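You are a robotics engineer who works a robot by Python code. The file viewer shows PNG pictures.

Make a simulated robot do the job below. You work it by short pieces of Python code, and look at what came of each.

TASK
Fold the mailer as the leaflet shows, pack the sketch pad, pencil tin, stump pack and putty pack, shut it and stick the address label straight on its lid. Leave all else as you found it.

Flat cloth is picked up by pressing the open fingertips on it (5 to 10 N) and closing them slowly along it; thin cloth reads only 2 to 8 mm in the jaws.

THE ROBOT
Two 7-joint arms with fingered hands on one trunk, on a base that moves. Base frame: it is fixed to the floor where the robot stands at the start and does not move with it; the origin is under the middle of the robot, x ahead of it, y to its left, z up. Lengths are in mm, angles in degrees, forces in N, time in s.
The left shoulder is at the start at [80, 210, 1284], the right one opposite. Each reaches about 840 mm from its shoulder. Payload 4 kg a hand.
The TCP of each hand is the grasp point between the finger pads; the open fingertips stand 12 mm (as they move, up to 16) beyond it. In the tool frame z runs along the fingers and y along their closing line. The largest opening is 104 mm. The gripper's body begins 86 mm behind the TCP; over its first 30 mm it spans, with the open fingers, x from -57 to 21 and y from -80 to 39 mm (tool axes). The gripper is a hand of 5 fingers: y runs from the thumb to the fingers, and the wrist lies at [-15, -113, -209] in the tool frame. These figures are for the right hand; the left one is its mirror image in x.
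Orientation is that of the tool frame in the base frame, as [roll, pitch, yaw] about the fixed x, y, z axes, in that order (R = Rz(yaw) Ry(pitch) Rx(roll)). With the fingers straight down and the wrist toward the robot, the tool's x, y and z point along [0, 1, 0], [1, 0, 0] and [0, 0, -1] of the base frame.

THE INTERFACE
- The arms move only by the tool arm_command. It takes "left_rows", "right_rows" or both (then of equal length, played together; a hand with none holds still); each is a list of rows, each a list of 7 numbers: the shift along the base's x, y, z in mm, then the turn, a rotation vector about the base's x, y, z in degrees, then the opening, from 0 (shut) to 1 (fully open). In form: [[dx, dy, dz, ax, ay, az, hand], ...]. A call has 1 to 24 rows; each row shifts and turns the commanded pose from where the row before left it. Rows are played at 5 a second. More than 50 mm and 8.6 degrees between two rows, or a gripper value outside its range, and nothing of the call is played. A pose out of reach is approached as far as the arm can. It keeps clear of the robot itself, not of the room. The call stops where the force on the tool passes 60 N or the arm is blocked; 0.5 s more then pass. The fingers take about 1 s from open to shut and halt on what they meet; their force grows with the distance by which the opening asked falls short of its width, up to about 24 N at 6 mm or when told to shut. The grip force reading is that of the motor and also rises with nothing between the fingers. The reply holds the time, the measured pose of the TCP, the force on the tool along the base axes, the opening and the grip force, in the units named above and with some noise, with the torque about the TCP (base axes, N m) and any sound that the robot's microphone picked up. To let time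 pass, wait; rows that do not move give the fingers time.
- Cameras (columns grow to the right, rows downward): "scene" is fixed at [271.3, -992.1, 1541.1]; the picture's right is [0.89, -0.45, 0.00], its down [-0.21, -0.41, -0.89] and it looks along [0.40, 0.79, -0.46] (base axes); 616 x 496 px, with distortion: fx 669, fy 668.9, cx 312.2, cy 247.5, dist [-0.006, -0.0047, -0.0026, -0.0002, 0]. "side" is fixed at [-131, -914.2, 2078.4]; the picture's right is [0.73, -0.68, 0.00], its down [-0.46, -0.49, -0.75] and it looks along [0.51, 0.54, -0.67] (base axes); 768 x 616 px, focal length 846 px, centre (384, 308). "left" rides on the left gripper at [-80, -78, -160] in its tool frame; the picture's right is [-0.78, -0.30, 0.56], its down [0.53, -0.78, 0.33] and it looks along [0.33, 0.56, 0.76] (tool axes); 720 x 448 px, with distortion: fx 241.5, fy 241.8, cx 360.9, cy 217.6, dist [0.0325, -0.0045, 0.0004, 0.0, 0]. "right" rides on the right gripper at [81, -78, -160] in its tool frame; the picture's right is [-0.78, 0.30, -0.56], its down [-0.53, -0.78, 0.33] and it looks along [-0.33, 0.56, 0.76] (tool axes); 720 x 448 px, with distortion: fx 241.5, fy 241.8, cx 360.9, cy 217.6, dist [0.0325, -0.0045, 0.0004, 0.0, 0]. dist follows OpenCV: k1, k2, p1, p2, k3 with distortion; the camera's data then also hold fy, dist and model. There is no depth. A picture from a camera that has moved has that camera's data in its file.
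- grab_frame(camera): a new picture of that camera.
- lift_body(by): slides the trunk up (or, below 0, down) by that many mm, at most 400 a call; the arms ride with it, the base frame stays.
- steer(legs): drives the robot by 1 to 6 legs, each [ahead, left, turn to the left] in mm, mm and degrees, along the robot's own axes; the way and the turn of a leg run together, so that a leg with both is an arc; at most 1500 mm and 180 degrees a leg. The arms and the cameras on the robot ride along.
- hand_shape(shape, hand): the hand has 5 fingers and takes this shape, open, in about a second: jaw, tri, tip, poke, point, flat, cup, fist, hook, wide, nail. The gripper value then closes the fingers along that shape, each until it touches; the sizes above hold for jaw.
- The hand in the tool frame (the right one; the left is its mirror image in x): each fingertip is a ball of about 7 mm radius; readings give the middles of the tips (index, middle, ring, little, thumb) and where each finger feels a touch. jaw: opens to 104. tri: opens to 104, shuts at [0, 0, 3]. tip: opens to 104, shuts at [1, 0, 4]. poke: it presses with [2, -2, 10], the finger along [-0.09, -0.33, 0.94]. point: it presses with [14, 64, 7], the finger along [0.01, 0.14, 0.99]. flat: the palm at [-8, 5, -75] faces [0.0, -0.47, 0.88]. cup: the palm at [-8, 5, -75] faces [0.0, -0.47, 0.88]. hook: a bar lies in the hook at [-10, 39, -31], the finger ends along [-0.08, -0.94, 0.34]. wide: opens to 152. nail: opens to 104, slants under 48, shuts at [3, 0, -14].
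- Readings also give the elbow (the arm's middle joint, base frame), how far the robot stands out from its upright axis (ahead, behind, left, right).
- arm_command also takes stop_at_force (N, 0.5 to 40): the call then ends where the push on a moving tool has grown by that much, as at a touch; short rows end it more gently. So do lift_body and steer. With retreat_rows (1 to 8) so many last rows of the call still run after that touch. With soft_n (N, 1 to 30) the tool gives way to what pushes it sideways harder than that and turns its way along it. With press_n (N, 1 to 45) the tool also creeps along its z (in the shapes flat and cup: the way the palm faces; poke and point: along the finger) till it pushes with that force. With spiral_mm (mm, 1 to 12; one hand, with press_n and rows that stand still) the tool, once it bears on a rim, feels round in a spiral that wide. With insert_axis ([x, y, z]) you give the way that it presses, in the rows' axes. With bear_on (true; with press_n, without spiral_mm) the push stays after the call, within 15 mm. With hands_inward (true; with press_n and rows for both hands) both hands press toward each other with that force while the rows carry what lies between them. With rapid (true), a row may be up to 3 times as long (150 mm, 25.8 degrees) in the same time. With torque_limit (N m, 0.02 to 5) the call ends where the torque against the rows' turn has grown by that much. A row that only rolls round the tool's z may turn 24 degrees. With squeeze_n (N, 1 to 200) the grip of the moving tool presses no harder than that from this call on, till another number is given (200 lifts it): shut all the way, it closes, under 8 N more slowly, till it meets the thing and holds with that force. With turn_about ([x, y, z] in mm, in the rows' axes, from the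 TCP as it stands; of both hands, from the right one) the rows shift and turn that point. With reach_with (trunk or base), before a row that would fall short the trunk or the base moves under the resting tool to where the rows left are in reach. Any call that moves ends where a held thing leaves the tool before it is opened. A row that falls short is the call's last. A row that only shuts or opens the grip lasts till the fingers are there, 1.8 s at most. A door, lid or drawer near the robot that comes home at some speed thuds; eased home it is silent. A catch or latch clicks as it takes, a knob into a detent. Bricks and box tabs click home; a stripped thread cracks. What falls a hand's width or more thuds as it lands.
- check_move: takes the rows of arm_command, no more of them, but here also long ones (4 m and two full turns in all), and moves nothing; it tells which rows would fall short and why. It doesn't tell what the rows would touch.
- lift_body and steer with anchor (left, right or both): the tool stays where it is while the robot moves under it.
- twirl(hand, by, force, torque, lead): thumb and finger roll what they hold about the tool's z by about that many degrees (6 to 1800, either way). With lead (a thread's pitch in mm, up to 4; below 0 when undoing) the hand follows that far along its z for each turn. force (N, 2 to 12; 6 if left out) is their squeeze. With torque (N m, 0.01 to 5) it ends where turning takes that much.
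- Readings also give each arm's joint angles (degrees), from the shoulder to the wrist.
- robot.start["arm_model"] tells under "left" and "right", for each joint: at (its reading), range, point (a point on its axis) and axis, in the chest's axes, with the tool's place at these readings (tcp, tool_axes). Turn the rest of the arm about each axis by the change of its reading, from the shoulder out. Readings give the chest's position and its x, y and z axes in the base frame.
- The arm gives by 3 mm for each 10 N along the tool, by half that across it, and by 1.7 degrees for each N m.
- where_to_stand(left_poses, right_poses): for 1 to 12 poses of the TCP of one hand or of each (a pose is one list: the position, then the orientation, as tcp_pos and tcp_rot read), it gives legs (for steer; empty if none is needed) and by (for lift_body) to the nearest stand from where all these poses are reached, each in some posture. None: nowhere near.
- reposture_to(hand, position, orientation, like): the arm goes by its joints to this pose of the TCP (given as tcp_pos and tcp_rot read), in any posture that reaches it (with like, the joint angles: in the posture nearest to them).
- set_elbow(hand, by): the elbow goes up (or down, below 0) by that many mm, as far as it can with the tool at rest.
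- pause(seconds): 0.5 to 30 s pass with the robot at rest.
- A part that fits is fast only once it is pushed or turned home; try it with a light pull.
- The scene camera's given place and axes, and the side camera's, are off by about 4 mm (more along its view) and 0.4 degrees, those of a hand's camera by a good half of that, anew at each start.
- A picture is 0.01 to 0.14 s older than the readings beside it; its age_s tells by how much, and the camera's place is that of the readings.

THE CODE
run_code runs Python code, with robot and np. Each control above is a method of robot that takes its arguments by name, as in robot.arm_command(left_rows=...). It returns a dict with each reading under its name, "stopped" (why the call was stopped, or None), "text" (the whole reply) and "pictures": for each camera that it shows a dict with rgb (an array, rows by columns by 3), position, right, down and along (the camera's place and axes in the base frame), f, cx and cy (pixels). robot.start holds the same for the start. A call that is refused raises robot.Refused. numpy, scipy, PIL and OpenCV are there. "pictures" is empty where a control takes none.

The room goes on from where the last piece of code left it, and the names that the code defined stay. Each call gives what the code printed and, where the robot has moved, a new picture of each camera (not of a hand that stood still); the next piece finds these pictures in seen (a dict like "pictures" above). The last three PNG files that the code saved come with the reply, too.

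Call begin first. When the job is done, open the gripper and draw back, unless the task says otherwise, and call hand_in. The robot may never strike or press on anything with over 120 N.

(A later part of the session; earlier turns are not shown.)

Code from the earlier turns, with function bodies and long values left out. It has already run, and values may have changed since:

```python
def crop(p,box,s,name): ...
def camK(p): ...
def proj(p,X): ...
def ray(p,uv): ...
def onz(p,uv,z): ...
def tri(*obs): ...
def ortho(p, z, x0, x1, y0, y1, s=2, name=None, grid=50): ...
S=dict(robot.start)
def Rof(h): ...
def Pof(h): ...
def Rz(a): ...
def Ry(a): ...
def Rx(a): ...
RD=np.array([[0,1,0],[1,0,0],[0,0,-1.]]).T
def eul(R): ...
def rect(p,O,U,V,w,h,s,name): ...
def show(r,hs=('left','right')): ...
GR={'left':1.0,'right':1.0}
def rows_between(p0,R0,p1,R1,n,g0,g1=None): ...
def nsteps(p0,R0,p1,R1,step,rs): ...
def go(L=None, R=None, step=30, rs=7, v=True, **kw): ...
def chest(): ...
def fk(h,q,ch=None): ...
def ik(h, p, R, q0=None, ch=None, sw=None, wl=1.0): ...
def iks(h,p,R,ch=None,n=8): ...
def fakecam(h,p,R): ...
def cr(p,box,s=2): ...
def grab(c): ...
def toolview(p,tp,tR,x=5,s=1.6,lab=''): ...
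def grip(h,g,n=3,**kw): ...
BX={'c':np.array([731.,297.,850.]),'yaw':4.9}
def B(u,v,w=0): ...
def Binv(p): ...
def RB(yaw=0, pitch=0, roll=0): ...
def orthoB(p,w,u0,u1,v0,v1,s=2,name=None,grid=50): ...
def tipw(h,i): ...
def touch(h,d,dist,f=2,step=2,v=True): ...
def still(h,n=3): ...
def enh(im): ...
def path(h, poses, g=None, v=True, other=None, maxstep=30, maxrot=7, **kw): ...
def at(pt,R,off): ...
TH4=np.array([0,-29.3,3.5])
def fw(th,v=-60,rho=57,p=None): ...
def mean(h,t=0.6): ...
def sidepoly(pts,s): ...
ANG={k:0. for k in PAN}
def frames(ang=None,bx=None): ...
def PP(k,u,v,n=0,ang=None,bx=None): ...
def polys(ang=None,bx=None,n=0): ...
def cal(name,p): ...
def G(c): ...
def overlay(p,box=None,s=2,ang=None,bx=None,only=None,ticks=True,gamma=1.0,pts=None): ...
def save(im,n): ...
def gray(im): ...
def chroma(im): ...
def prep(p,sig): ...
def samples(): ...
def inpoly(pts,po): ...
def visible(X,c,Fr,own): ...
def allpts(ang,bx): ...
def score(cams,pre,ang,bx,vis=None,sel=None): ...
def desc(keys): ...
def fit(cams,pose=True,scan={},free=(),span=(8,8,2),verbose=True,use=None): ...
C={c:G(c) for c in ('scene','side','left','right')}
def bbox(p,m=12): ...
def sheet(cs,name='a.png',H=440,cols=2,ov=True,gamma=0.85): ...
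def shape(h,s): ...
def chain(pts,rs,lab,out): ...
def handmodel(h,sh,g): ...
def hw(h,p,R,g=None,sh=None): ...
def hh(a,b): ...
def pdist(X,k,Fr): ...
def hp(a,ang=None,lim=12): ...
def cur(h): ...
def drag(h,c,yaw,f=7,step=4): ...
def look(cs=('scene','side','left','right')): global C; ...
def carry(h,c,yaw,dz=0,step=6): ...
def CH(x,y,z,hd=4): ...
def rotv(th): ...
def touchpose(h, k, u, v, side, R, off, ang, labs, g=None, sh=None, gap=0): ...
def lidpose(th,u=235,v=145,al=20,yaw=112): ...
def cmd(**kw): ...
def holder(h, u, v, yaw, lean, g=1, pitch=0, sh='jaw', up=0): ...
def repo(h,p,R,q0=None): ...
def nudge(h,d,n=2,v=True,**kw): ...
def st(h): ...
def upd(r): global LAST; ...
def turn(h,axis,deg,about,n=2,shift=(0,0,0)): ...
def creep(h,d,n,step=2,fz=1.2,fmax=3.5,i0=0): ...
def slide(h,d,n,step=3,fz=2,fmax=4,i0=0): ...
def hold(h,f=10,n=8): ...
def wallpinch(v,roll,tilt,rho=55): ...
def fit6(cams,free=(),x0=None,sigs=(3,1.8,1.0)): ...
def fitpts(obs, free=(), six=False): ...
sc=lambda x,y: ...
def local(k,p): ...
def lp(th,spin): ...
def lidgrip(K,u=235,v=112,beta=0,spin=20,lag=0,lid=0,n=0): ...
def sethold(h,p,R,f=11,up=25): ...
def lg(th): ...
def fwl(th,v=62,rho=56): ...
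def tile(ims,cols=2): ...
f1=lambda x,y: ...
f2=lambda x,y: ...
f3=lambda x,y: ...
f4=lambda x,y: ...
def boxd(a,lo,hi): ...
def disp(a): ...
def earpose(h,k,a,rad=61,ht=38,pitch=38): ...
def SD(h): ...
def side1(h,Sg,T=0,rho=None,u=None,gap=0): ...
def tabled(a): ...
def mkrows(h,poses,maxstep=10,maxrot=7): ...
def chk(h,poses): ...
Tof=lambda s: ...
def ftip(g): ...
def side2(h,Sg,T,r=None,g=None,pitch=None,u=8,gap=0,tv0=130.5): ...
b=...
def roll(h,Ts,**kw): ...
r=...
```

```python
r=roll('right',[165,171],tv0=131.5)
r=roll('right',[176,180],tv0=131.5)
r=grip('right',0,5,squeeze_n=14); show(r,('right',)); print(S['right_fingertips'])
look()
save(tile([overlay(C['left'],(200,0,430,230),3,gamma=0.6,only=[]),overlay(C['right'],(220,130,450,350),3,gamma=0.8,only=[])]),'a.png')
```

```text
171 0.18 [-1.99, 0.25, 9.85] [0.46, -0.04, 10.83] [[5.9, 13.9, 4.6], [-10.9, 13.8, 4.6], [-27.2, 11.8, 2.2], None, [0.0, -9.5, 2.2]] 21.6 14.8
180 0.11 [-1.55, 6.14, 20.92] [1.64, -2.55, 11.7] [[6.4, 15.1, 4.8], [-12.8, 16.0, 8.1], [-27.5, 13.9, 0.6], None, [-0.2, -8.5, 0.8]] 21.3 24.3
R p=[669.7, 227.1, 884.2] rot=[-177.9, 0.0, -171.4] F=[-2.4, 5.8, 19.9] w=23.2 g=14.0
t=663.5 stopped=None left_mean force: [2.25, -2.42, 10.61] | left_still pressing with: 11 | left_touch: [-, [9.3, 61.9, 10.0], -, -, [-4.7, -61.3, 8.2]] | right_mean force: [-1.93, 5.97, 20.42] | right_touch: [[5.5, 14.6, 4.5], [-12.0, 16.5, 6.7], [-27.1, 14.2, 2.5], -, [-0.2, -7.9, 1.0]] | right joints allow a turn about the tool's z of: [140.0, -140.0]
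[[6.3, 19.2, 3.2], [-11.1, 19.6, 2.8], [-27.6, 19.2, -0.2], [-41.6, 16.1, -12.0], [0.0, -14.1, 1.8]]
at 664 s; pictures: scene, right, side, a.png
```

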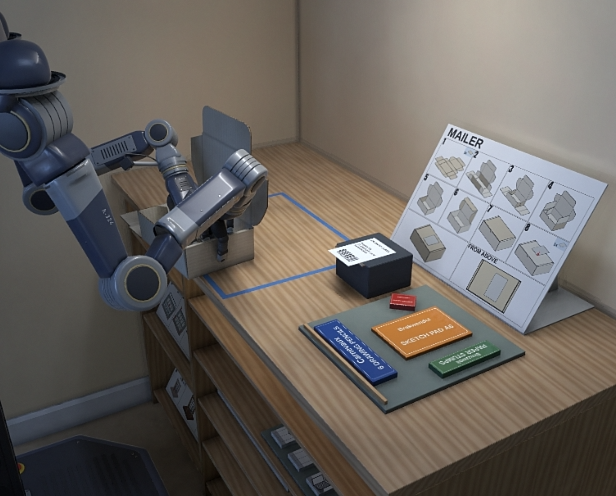

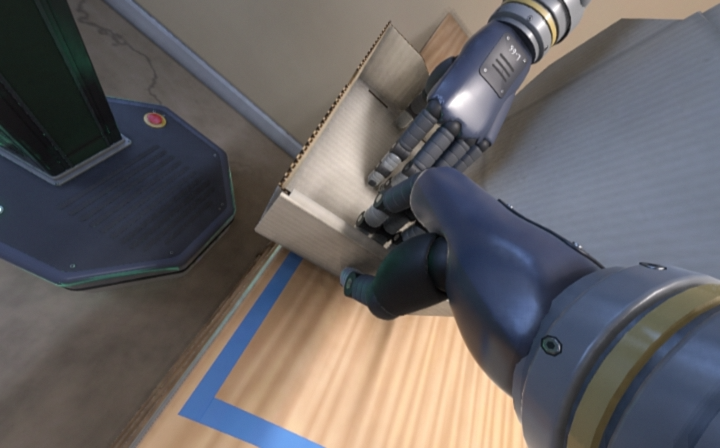

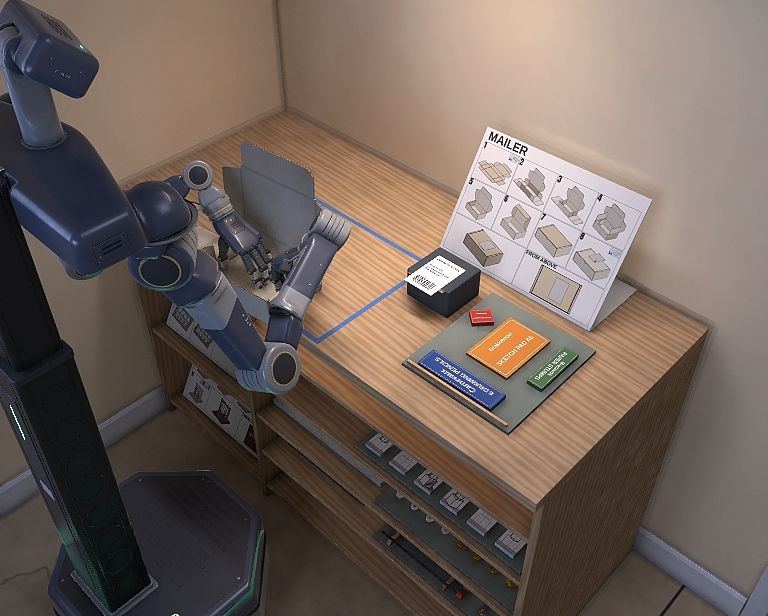

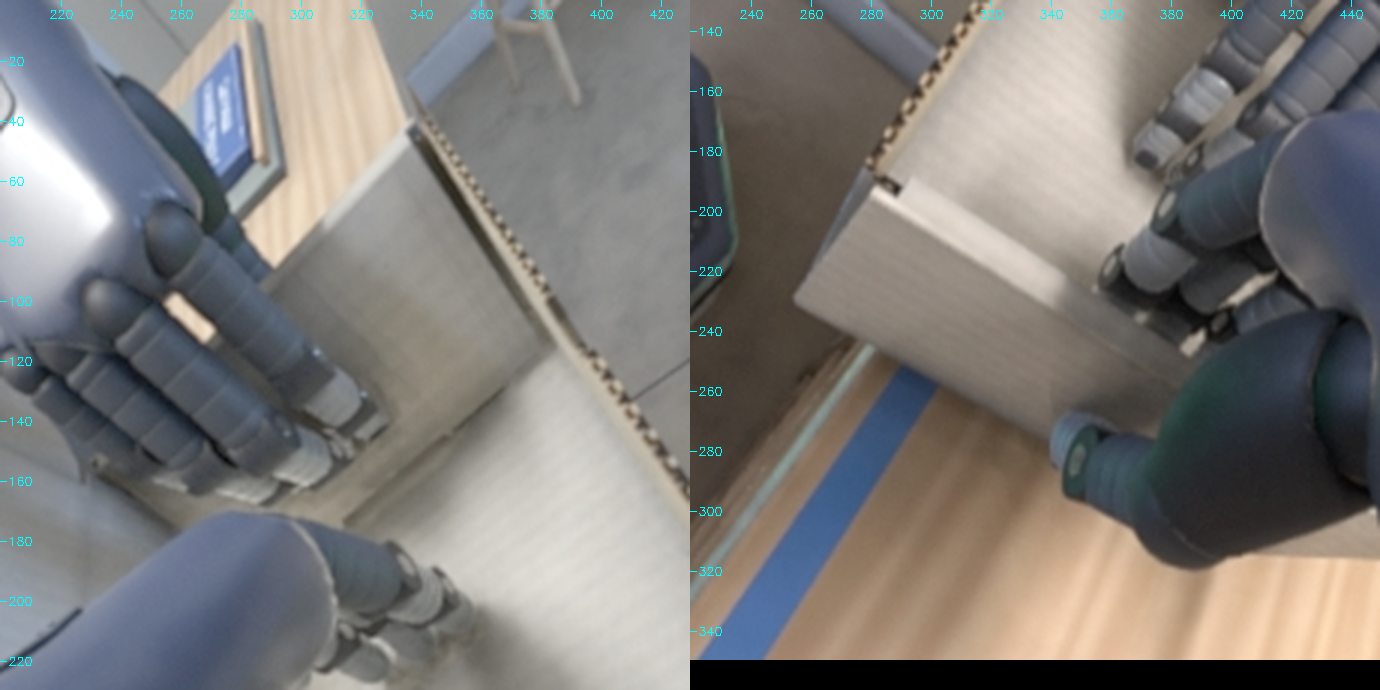

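```python
def unload(h,target=(0,0,0),n=5,k=(0.2,0.2,0.3),tol=1.0):
    for i in range(n):
        F=np.array(mean(h,0.5))-target
        if np.abs(F).max()<tol: break
        nudge(h,np.clip(F*np.array(k),-4,4),n=1,v=False)
    print('unload',h,Pof(h),S[h+'_mean force'],S[h+'_gripper_width'],S[h+'_gripper_force'])
unload('right')
r=grip('right',0,6,squeeze_n=200); show(r,('right',)); print(S['right_fingertips'])
unload('right')
look()
save(tile([overlay(C['left'],(200,0,430,230),3,gamma=0.6,only=[]),overlay(C['right'],(220,130,450,350),3,gamma=0.8,only=[])]),'a.png')
```

```text
unload right [668.8 227.6 886.1] [-1.0, 1.11, 0.6] 21.4 14.2
R p=[669.1, 226.9, 885.2] rot=[-177.2, -0.6, -171.7] F=[-0.6, -0.4, 1.1] w=17.4 g=24.0
t=675.9 stopped=None left_mean force: [-0.45, 1.09, 11.37] | left_still pressing with: 11 | left_touch: [-, [9.3, 61.4, 11.7], -, -, [-4.7, -61.6, 8.1]] | right_mean force: [-1.25, -0.93, 0.75] | right_touch: [[6.0, 12.1, 4.9], [-11.5, 11.8, 5.5], [-26.7, 11.8, 1.7], -, [-0.1, -8.2, 1.7]] | right joints allow a turn about the tool's z of: [140.0, -140.0]
[[6.2, 15.4, 4.2], [-10.8, 16.5, 4.3], [-26.4, 17.3, 0.4], [-42.0, 15.0, -12.4], [0.5, -13.3, 1.8]]
unload right [670.4 222.9 884.4] [0.25, -2.69, 0.1] 16.0 24.3
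at 685 s; pictures: scene, right, side, a.png
```

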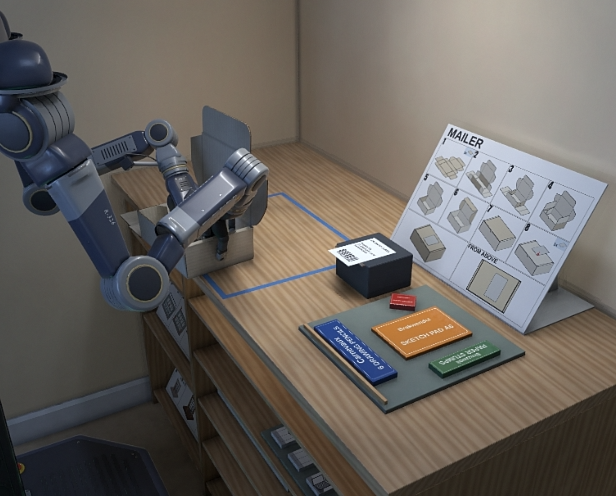

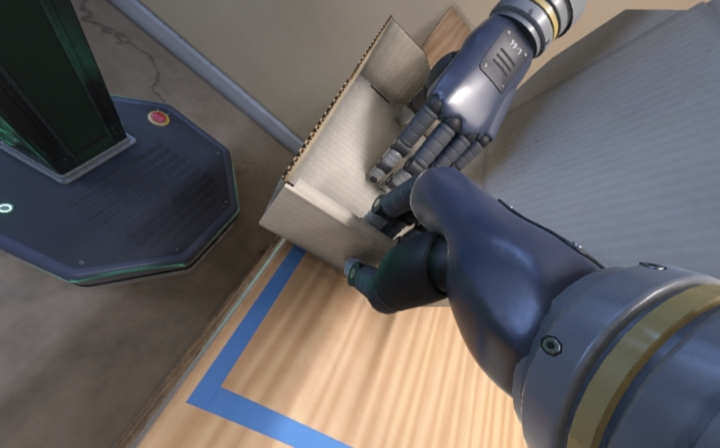

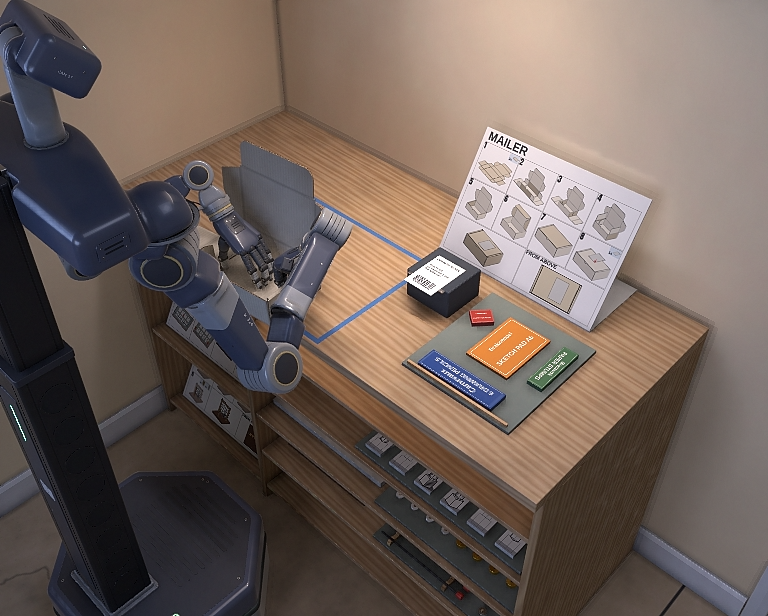

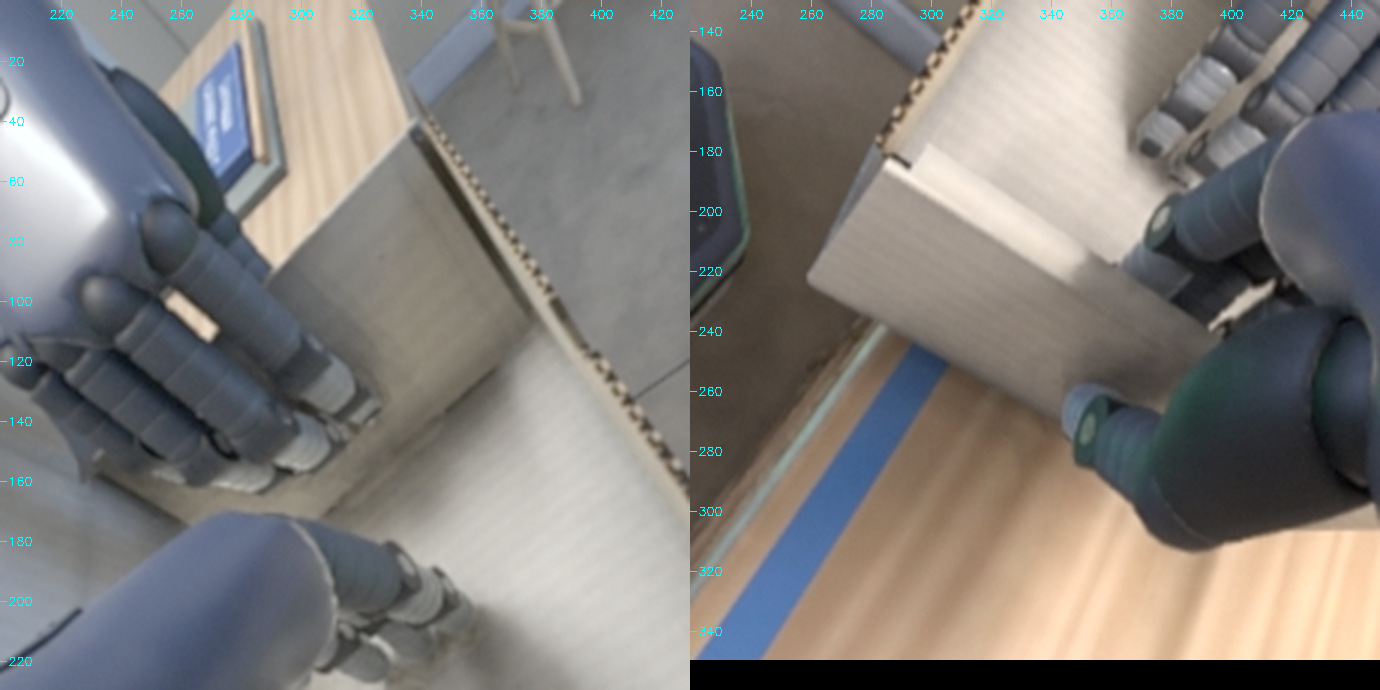

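```python
uax=Rz(BX['yaw'])[:,0]
for i in range(3):
    cp=Pof('right')+Rof('right')@np.array([0,-7,2.])
    r=turn('right',uax,3.5,cp,n=2); print(r['right_gripper_width'],r['right_gripper_force'],r['right_mean force'],r['right_torque'],r.get('right_touch'),[l for l in r['text'].split('\n') if 'sound' in l or 'click' in l])
    if r['right_gripper_width']<9: break
look()
save(tile([overlay(C['left'],(200,0,430,230),3,gamma=0.6,only=[]),overlay(C['right'],(220,130,450,350),3,gamma=0.8,only=[])]),'a.png')
```

```text
10.5 23.7 [0.23, -1.97, 0.14] [-0.04, 0.08, 0.15] [[5.3, 7.6, 2.3], [-12.4, 7.5, 3.1], [-28.3, 6.8, -0.2], [-42.7, 7.0, -11.9], [0.8, -2.5, 1.0]] []
10.5 23.8 [-1.06, -1.18, 0.22] [-0.11, 0.1, 0.19] [[5.2, 6.4, 3.3], [-11.8, 6.8, 1.5], [-27.6, 7.0, -1.4], [-43.0, 7.6, -11.6], [0.2, -2.4, 1.0]] []
10.4 24.5 [-0.25, -2.02, 0.23] [-0.14, 0.08, 0.2] [[6.1, 6.8, 2.5], [-11.3, 6.8, 1.8], [-27.8, 6.6, -1.0], [-43.2, 8.6, -13.5], [0.8, -3.8, 1.4]] []
at 692 s; pictures: scene, right, side, a.png
```

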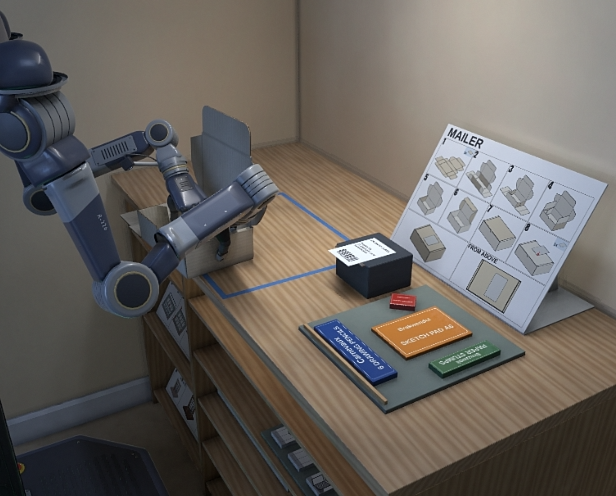

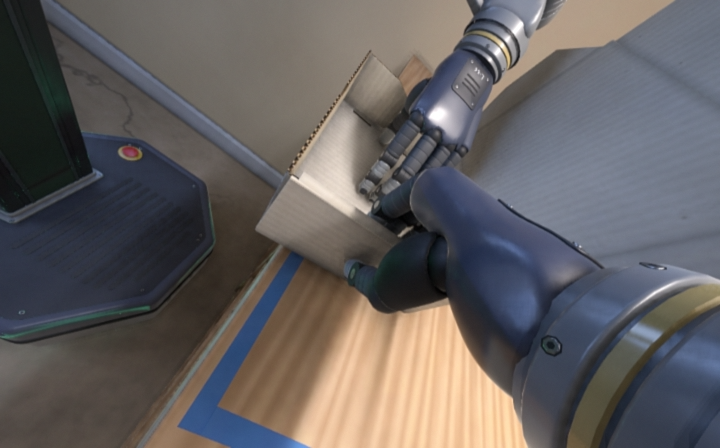

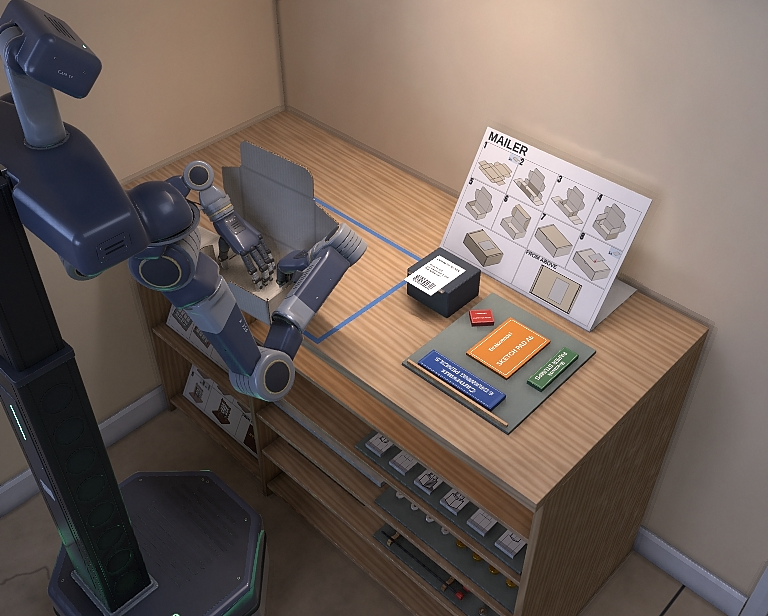

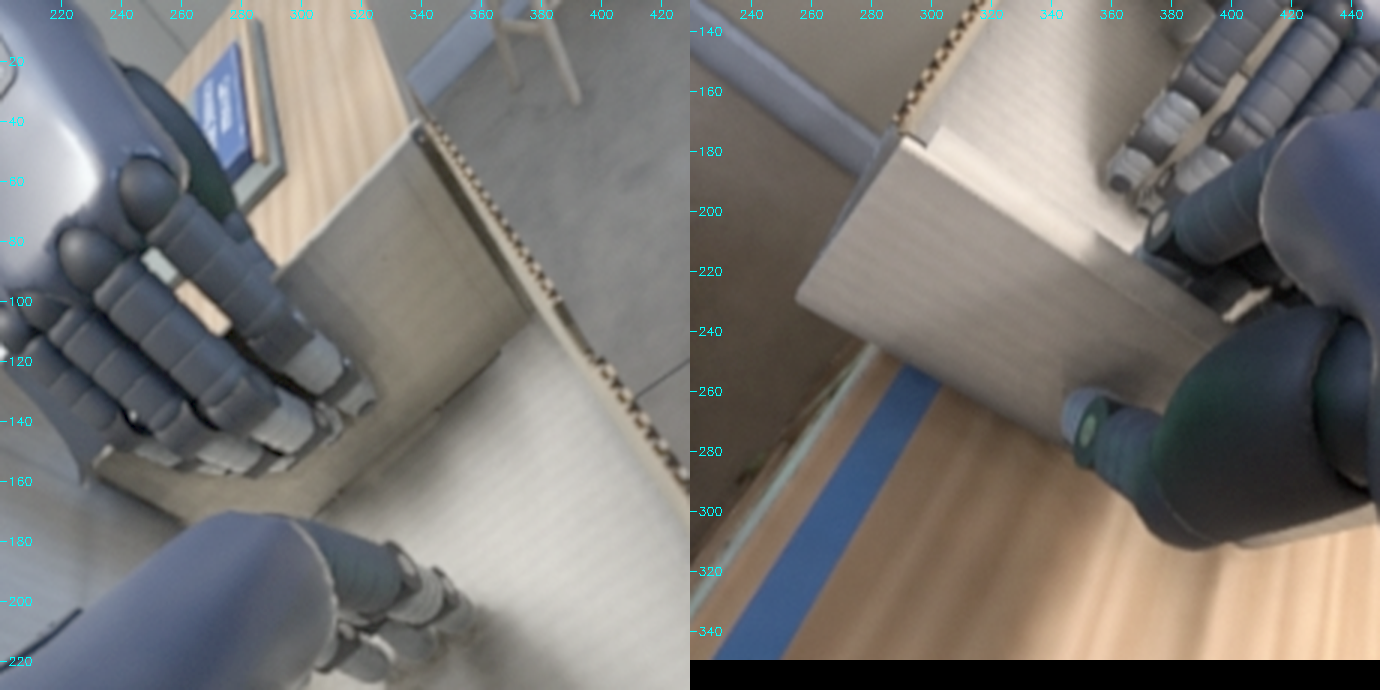

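```python
for i in range(4):
    cp=Pof('right')+Rof('right')@np.array([0,2,2.])
    r=turn('right',uax,-3.5,cp,n=2); print(r['right_gripper_width'],r['right_gripper_force'],r['right_mean force'],r['right_torque'],r.get('right_touch'),[k for k in r if k not in robot.start and 'mean' not in k and 'touch' not in k])
look()
save(tile([overlay(C['left'],(200,0,430,230),3,gamma=0.6,only=[]),overlay(C['right'],(220,130,450,350),3,gamma=0.8,only=[])]),'a.png')
```

```text
10.9 24.3 [-0.85, -1.86, -0.16] [-0.07, 0.12, 0.18] [[5.9, 7.1, 2.2], [-10.1, 5.7, 1.3], [-28.0, 7.3, -0.6], [-42.4, 8.0, -13.0], [-0.7, -2.4, 1.3]] ['left_still pressing with', "right joints allow a turn about the tool's z of"]
10.2 23.9 [-0.36, 0.21, 0.4] [-0.01, 0.03, 0.12] [[7.1, 6.0, 2.7], [-9.7, 6.0, 2.4], [-28.5, 6.7, -1.0], [-41.7, 6.8, -11.5], [0.3, -2.5, 1.7]] ['left_still pressing with', "right joints allow a turn about the tool's z of"]
8.2 23.9 [-0.44, -1.35, 0.05] [-0.02, 0.06, 0.12] [[7.1, 5.7, 4.0], [-10.5, 6.3, 2.6], [-27.4, 5.4, -1.8], [-43.0, 6.0, -11.8], [-0.3, -3.9, 2.0]] ['left_still pressing with', "right joints allow a turn about the tool's z of"]
8.2 23.6 [0.05, -0.79, -0.05] [0.04, 0.01, 0.07] [[5.8, 6.4, 4.0], [-9.6, 6.0, 3.3], [-28.1, 6.4, -2.5], [-42.5, 5.3, -11.1], [0.4, -4.8, 1.9]] ['left_still pressing with', "right joints allow a turn about the tool's z of"]
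at 700 s; pictures: scene, right, side, a.png
```

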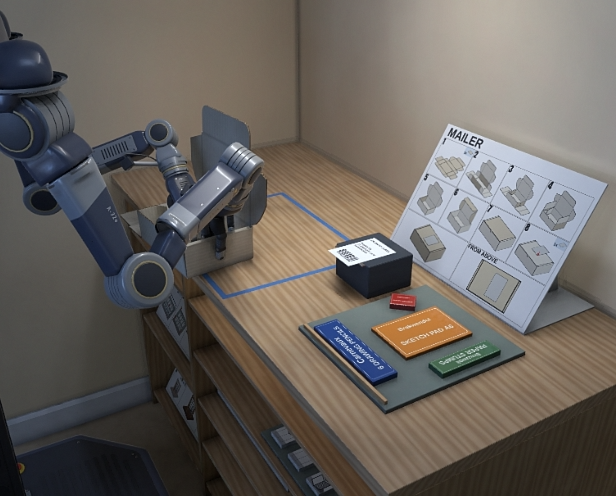

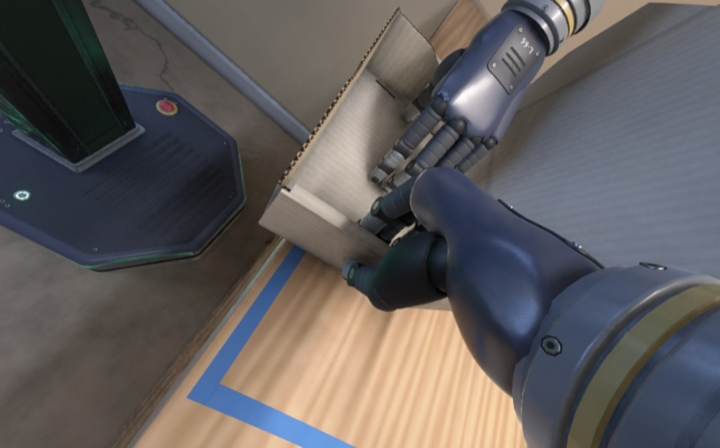

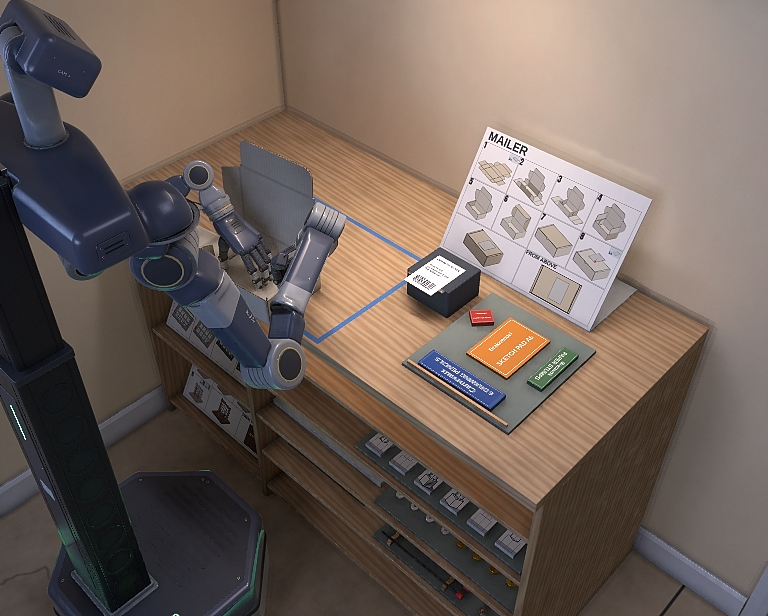

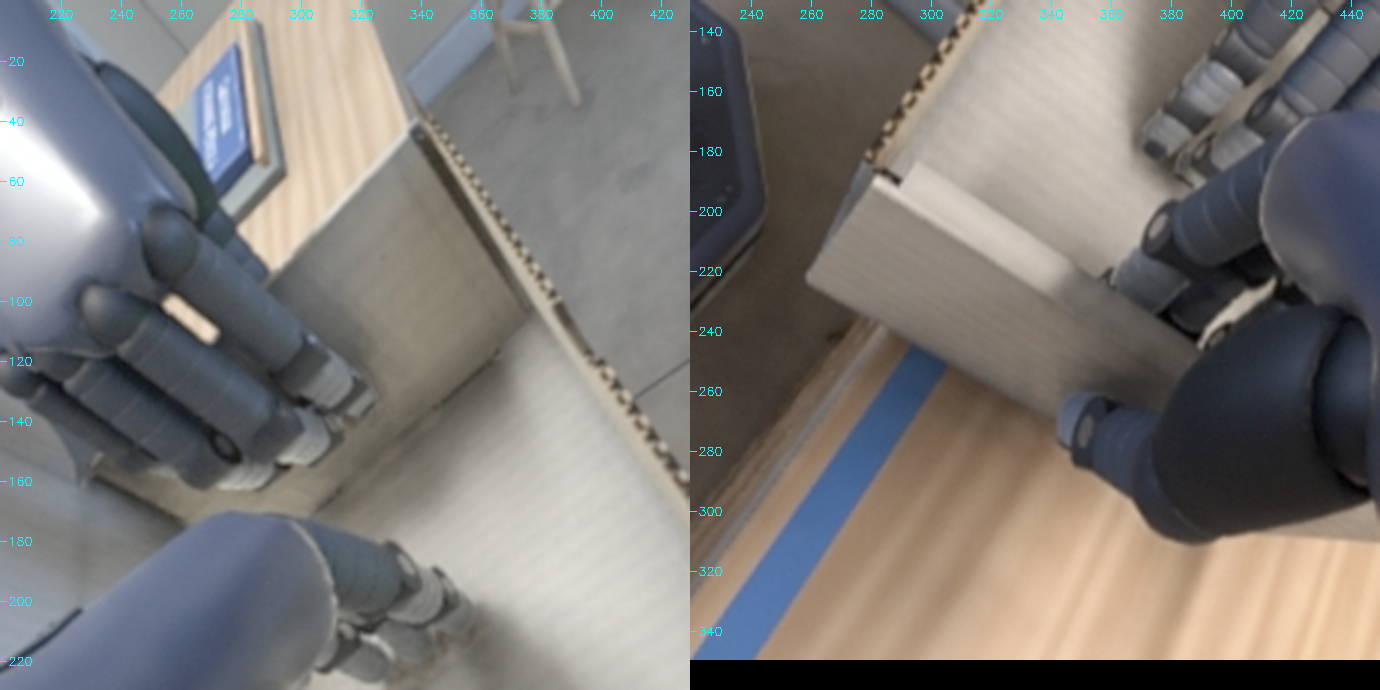

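```python
r=nudge('right',(0,0,-2.5)); print(r['text'])
unload('right',n=2)
r=grip('right',0.16,5); show(r,('right',))
r=grip('right',0.3,5); show(r,('right',))
look()
save(tile([overlay(C['left'],(260,20,400,190),4,gamma=0.6,only=[]),overlay(C['right'],(240,150,400,320),4,gamma=0.8,only=[])]),'a.png')
```

```text
right [669.4 224.8 886.2] [0.47, -1.06, 0.26] [[5.8, 5.6, 4.1], [-9.5, 4.9, 3.0], [-26.9, 6.2, -1.3], [-41.8, 5.2, -11.7], [0.3, -4.0, 0.8]]
clock: 703.0
left_tcp_pos: [647.6, 385.0, 863.1]
left_tcp_rot: [178.6, -0.3, 7.9]
left_force: [-0.5, -0.6, 11.3]
left_mean force: [0.17, -0.16, 10.94]
left_still pressing with: 11
left_torque: [-0.25, -0.09, -0.05]
left_gripper_width: 90.6
left_gripper_force: 0.1
left_shape: jaw
left_fingertips: [[-6.1, 58.1, 2.4], [10.8, 59.5, 3.8], [26.5, 58.6, -0.4], [43.0, 57.0, -19.1], [-0.6, -56.0, 1.5]]
left_touch: [-, [7.8, 62.2, 11.7], -, -, [-3.3, -61.9, 7.5]]
left_joint angles: [31.6, 16.7, -46.3, 97.1, 47.6, -91.0, -61.3]
left_elbow: [376.9, 579.8, 957.8]
right_tcp_pos: [669.4, 224.8, 886.2]
right_tcp_rot: [-174.0, -0.2, -171.8]
right_force: [0.1, -1.4, 0.1]
right_mean force: [0.47, -1.06, 0.26]
right_torque: [0.07, -0.01, 0.09]
right_gripper_width: 8.2
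right_gripper_force: 24.0
right_shape: jaw
right_fingertips: [[6.9, 9.9, 3.7], [-10.0, 10.6, 2.5], [-26.5, 11.5, -2.3], [-41.9, 9.9, -12.2], [0.8, -8.5, 2.1]]
right_touch: [[5.8, 5.6, 4.1], [-9.5, 4.9, 3.0], [-26.9, 6.2, -1.3], [-41.8, 5.2, -11.7], [0.3, -4.0, 0.8]]
right_joint angles: [39.1, 31.9, -57.1, 94.0, 57.6, -98.4, -63.9]
right_elbow: [454.4, 5.7, 988.0]
right joints allow a turn about the tool's z of: [140.0, -150.0]
trunk travel left (down, up): [-623.0, 217.0]
robot x, y, heading: [252.9, 314.8, 2.5]
stands out: [485.0, 270.0, 319.0, 386.0]
chest position: [255.7, 313.2, 1249.0]
chest axes: [[0.9988, 0.048, -0.0016], [-0.048, 0.9988, 0.0005], [0.0016, -0.0004, 1.0]]
unload right [669.3 225.  886.2] [0.4, -0.94, 0.09] 8.1 23.4
!! None ['heard: click, click']
R p=[669.2, 225.1, 885.8] rot=[-173.8, -0.2, -172.0] F=[-0.2, 0.2, -0.3] w=17.4 g=0.0
t=707.9 stopped=None left_mean force: [0.69, -0.34, 10.51] | left_still pressing with: 11 | left_touch: [-, [8.6, 61.9, 12.0], -, -, [-5.1, -62.4, 8.3]] | right_mean force: [-0.07, -0.22, -0.21] | right joints allow a turn about the tool's z of: [140.0, -150.0] | heard: click, click
R p=[669.0, 225.4, 885.6] rot=[-173.8, -0.2, -171.9] F=[-0.2, -0.3, 0.4] w=31.4 g=0.0
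t=709.3 stopped=None left_mean force: [1.14, -0.42, 9.97] | left_still pressing with: 11 | left_touch: [-, [8.7, 62.2, 11.5], -, -, [-4.7, -61.9, 8.6]] | right_mean force: [-0.1, -0.06, -0.1] | right joints allow a turn about the tool's z of: [140.0, -150.0]
at 710 s; pictures: scene, right, side, a.png
```

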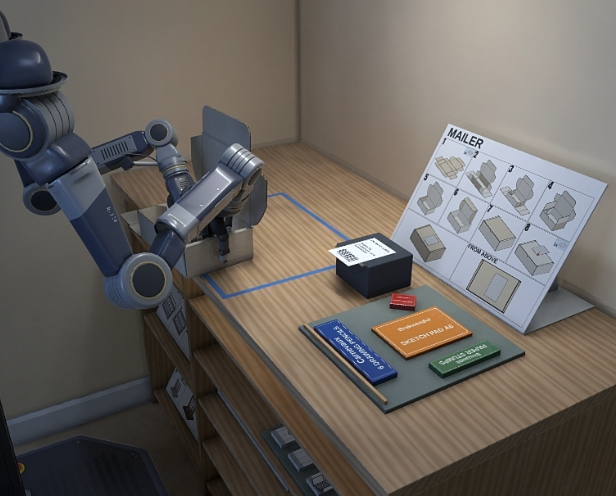

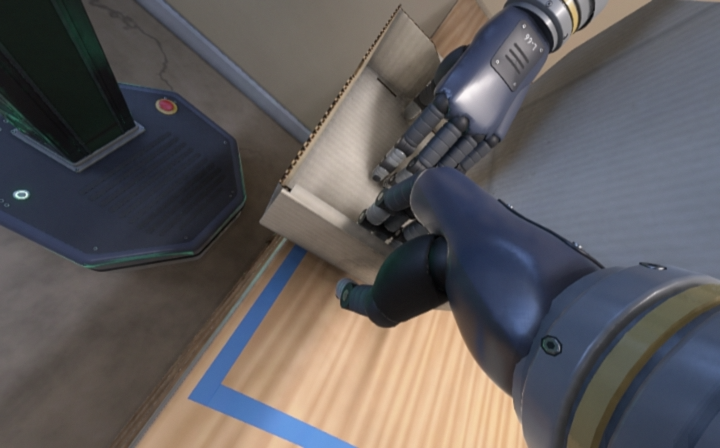

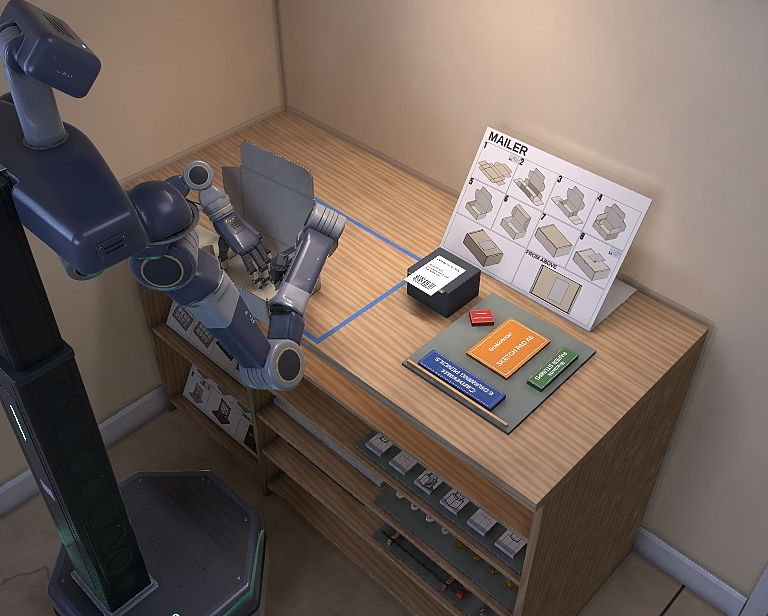

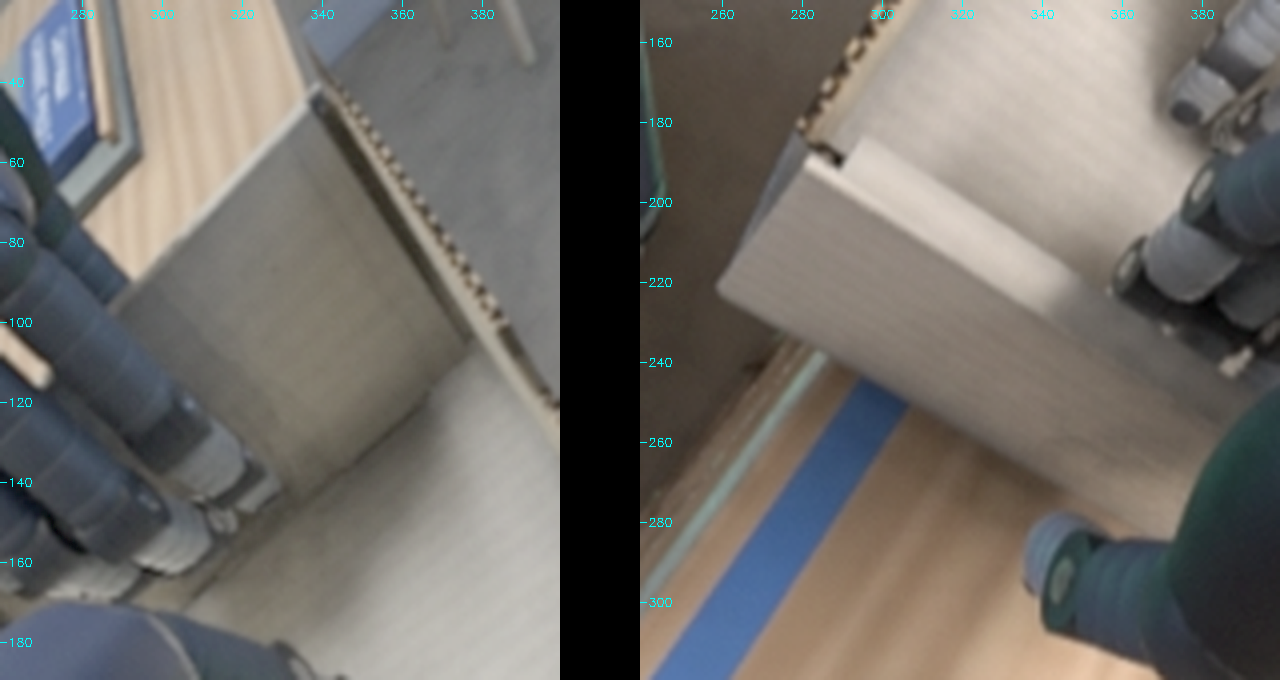

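```python
ANG.update(SR=90,PR=90,IR=90,eFR=90,eKR=90)
go(R=(Pof('right')+[0,0,85],RB(90,0)),step=15,v=False)
go(L=(Pof('left')+[0,0,110],None),step=15,v=False)
go(L=(B(-110,230,170),RB(-35,25),0.2),v=False); print(S['left_joint angles'])
grip('right',1,4)
fit(look(),free=['F','K','eFL','eKL'],span=(4,4,1)); sheet(C.values(),H=330)
```

```text
[65.1, -16.6, 10.7, 142.7, 76.8, -115.6, -60.3]
box [657.5 345.  850. ] 8.3 {'F': 88, 'K': 89, 'lid': -2, 'eFL': 80, 'eKL': 90, 'DL': -1, 'eFR': 90, 'eKR': 90, 'SR': 90, 'PR': 90, 'IR': 90} score 407
at 724 s; pictures: scene, right, left, side, a.png
```

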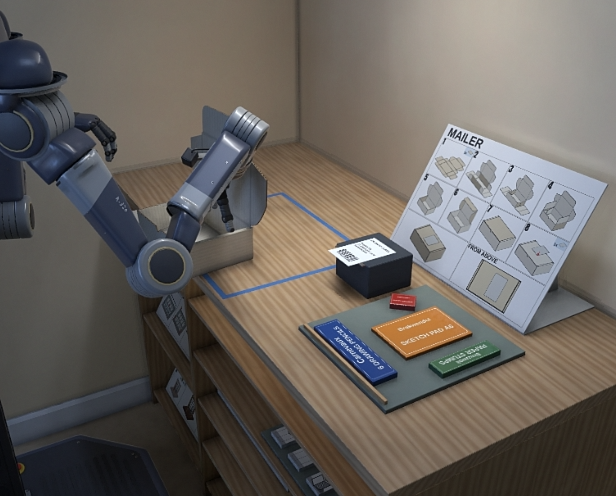

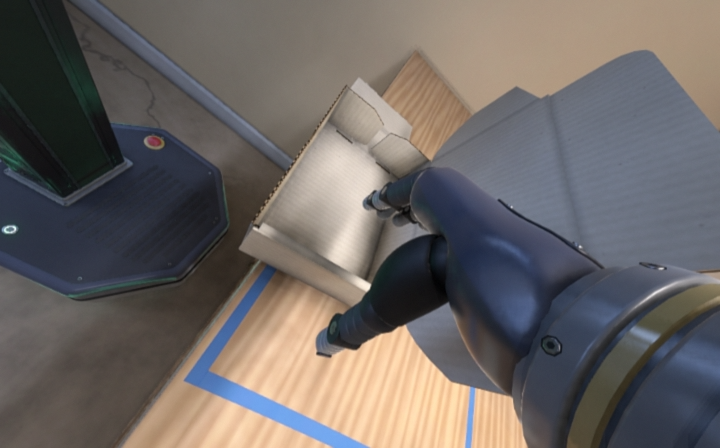

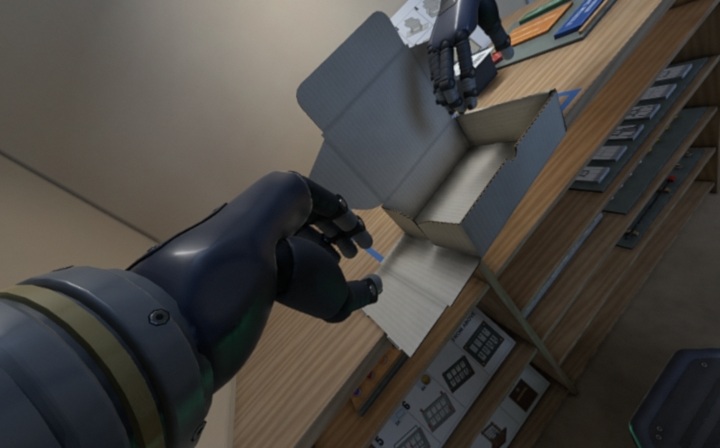

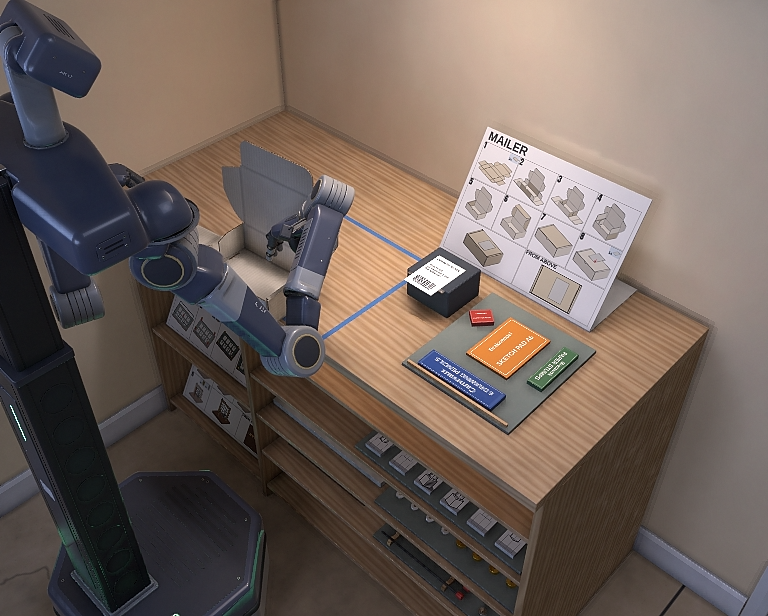

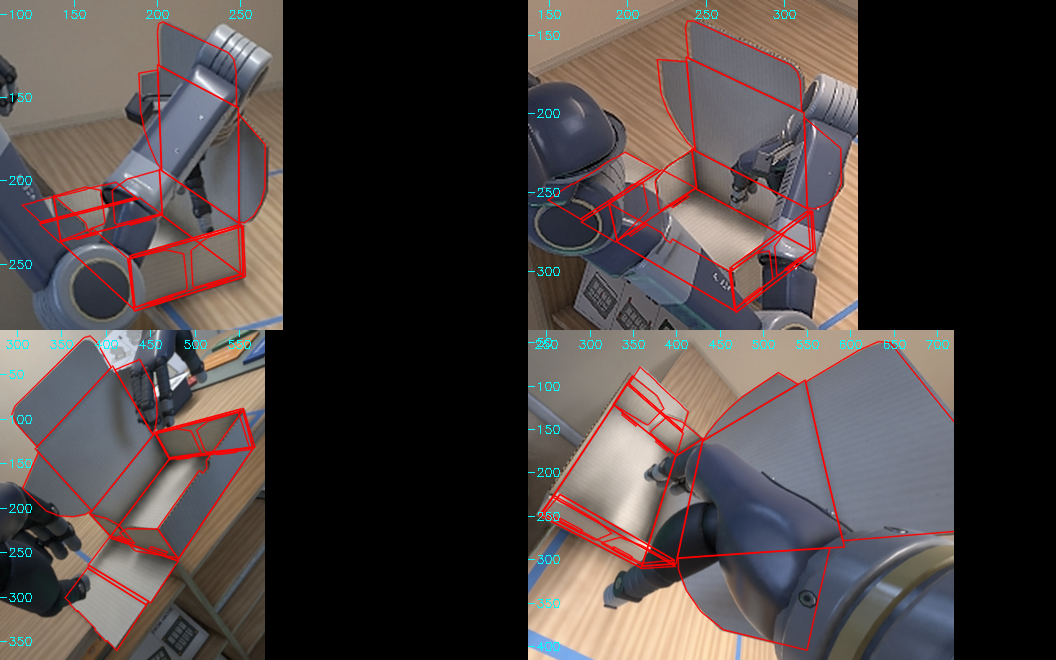

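```python
BX['c']=np.array([656.5,343,850]); ANG['eFL']=84
pH,RH=holder('right',0,-38,90,0,pitch=0.8); print(hp(hw('right',pH,RH,1,'jaw'),lim=20))
go(R=(pH+[0,0,100],RH),v=False); sethold('right',pH,RH,11,up=30)
r=upd(robot.steer(legs=[[-80,0,0]],anchor='right')); print(r['robot x, y, heading']); hold('right',11,6)
s1=lambda s: side1('left',s,np.interp(s,[0,20,45,90],[0,6,8,15]),rho=122,u=-60)[0]
p,R=s1(0); pre=p+Rz(BX['yaw'])@[-45,0,-5]
print(tabled(hw('left',p,R)),ik('left',pre,R,[-20,-25,0,100,-90,-30,90]))
go(L=(pre+[20,0,110],RB(0,30)),v=False); print(S['left_joint angles'])
```

```text
base/thumb:0 base/index:1 base/middle:1 table/thumb:2 base/ring:5 IR/thumb:8 eFR/thumb:12 eKR/thumb:12 SR/thumb:14
right [662.9 306.7 862.6] [178.3, 0.3, -171.7] F [-0.01, -1.62, 9.38] touch [None, [-7.7, 62.2, 11.2], None, None, [1.8, -63.1, 7.0]] tips [5.4, 57.9, 3.2] [0.4, -59.9, 1.1] q [31.5, 29.2, -59.0, 88.7, 60.0, -85.5, -62.5]
[171.3, 308.6, 2.8]
right [662.3 306.1 862.2] [178.5, 0.5, -171.8] F [0.09, -1.14, 11.05] touch [None, [-8.6, 62.1, 12.6], None, None, [3.0, -63.4, 7.9]] tips [5.4, 57.9, 3.2] [-0.5, -57.0, 1.3] q [20.2, 42.2, -52.3, 68.9, 67.9, -81.4, -68.4]
(19, 'index') (array([ -35.6,  -45.2,   10. ,   99.3, -126.5,  -43.6,  144.8]), 0.0, 20.8, array([  49.,  644., 1050.]))
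[22.7, -34.4, -4.8, 135.5, 18.7, -36.9, -22.9]
at 737 s; pictures: scene, right, left, side
```

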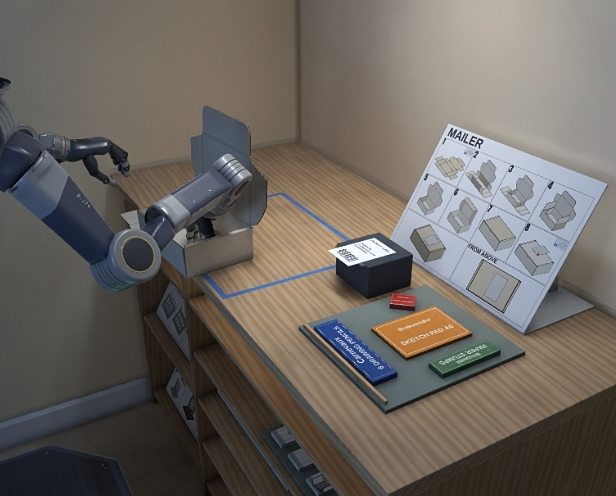

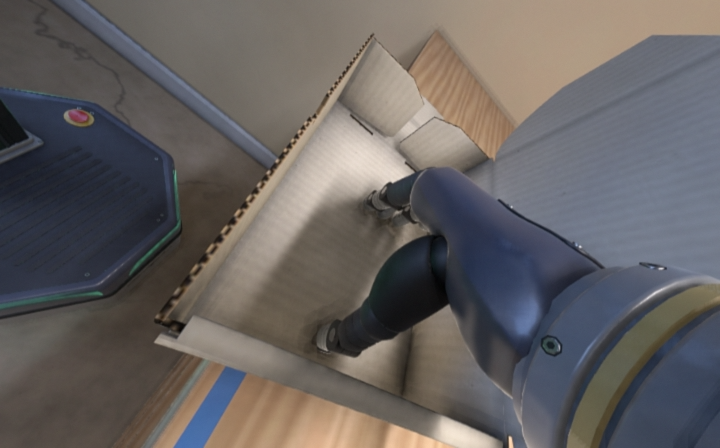

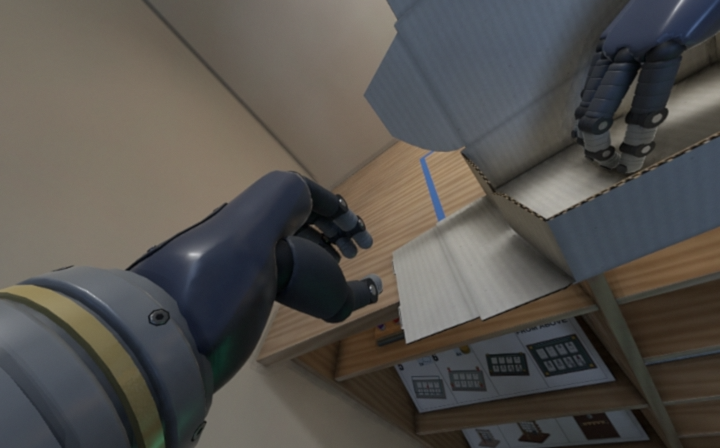

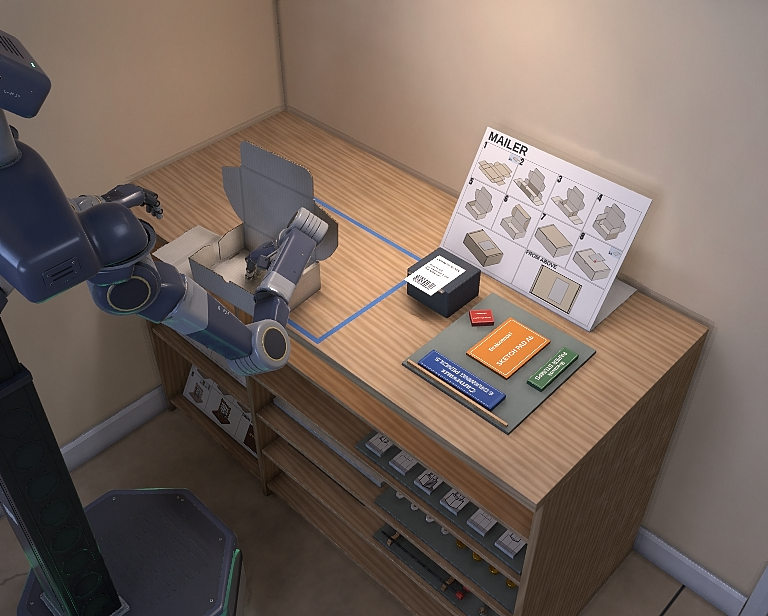

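```python
def side1b(h,Sg,T=0,rho=122,u=-56,gap=0,pitch=36,g=0.4):
    n,s=SD(h); A={'S'+n:Sg,'P'+n:T/2,'I'+n:T/2}
    R=Rz(BX['yaw'])@Rx(s*(Sg+T)*0.8)@Ry(-pitch)@RD
    return touchpose(h,'I'+n,u,s*(120.5+rho),-1,R,TH4,A,['thumb'],g,'jaw',gap=gap),A
s1=lambda s,**k: side1b('left',s,np.interp(s,[0,20,45,90],[0,6,8,15]),**k)
for s in (0,30,62):
    (p,R),A=s1(s); b=hw('left',p,R,0.4); print(s,Binv(p+R@TH4),hp(b,A),tabled(b),hh(b,cur('right')))
(p,R),A=s1(0,gap=4); pre=p+Rz(BX['yaw'])@[-62,0,0]; print(hp(hw('left',pre,R,0.4)))
grip('left',0.4,3)
r=robot.check_move(left_rows=mkrows('left',[(pre+[0,0,40],R),(pre,R),(p,R)]+[s1(s)[0] for s in (20,40,62)],60,14)); print(r['text'][:500])
```

```text
0 [-56.  242.5 -29.5] table/thumb:-36 IL/index:-5 IL/middle:-5 IL/ring:-1 IL/thumb:0 (-3, 'index') (196.0, 'index', 'middle')
30 [-56.  241.5  42. ] IL/middle:-6 IL/ring:-5 IL/index:-4 IL/thumb:0 (49, 'thumb') (168.8, 'index', 'middle')
62 [-56.  198.7 103. ] IL/middle:-8 IL/index:-4 IL/ring:-3 IL/thumb:0 (101, 'thumb') (119.0, 'index', 'index')
table/thumb:-42 IL/ring:-8 IL/middle:-6 IL/index:-5 IL/little:8
every row is in reach
left fingertips at the last pose, as now bent (base frame): [[621.0, 506.0, 965.0], [620.0, 514.0, 979.0], [617.0, 520.0, 994.0], [611.0, 517.0, 1013.0], [571.0, 529.0, 953.0]]
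at 741 s; pictures: scene, left, side
```

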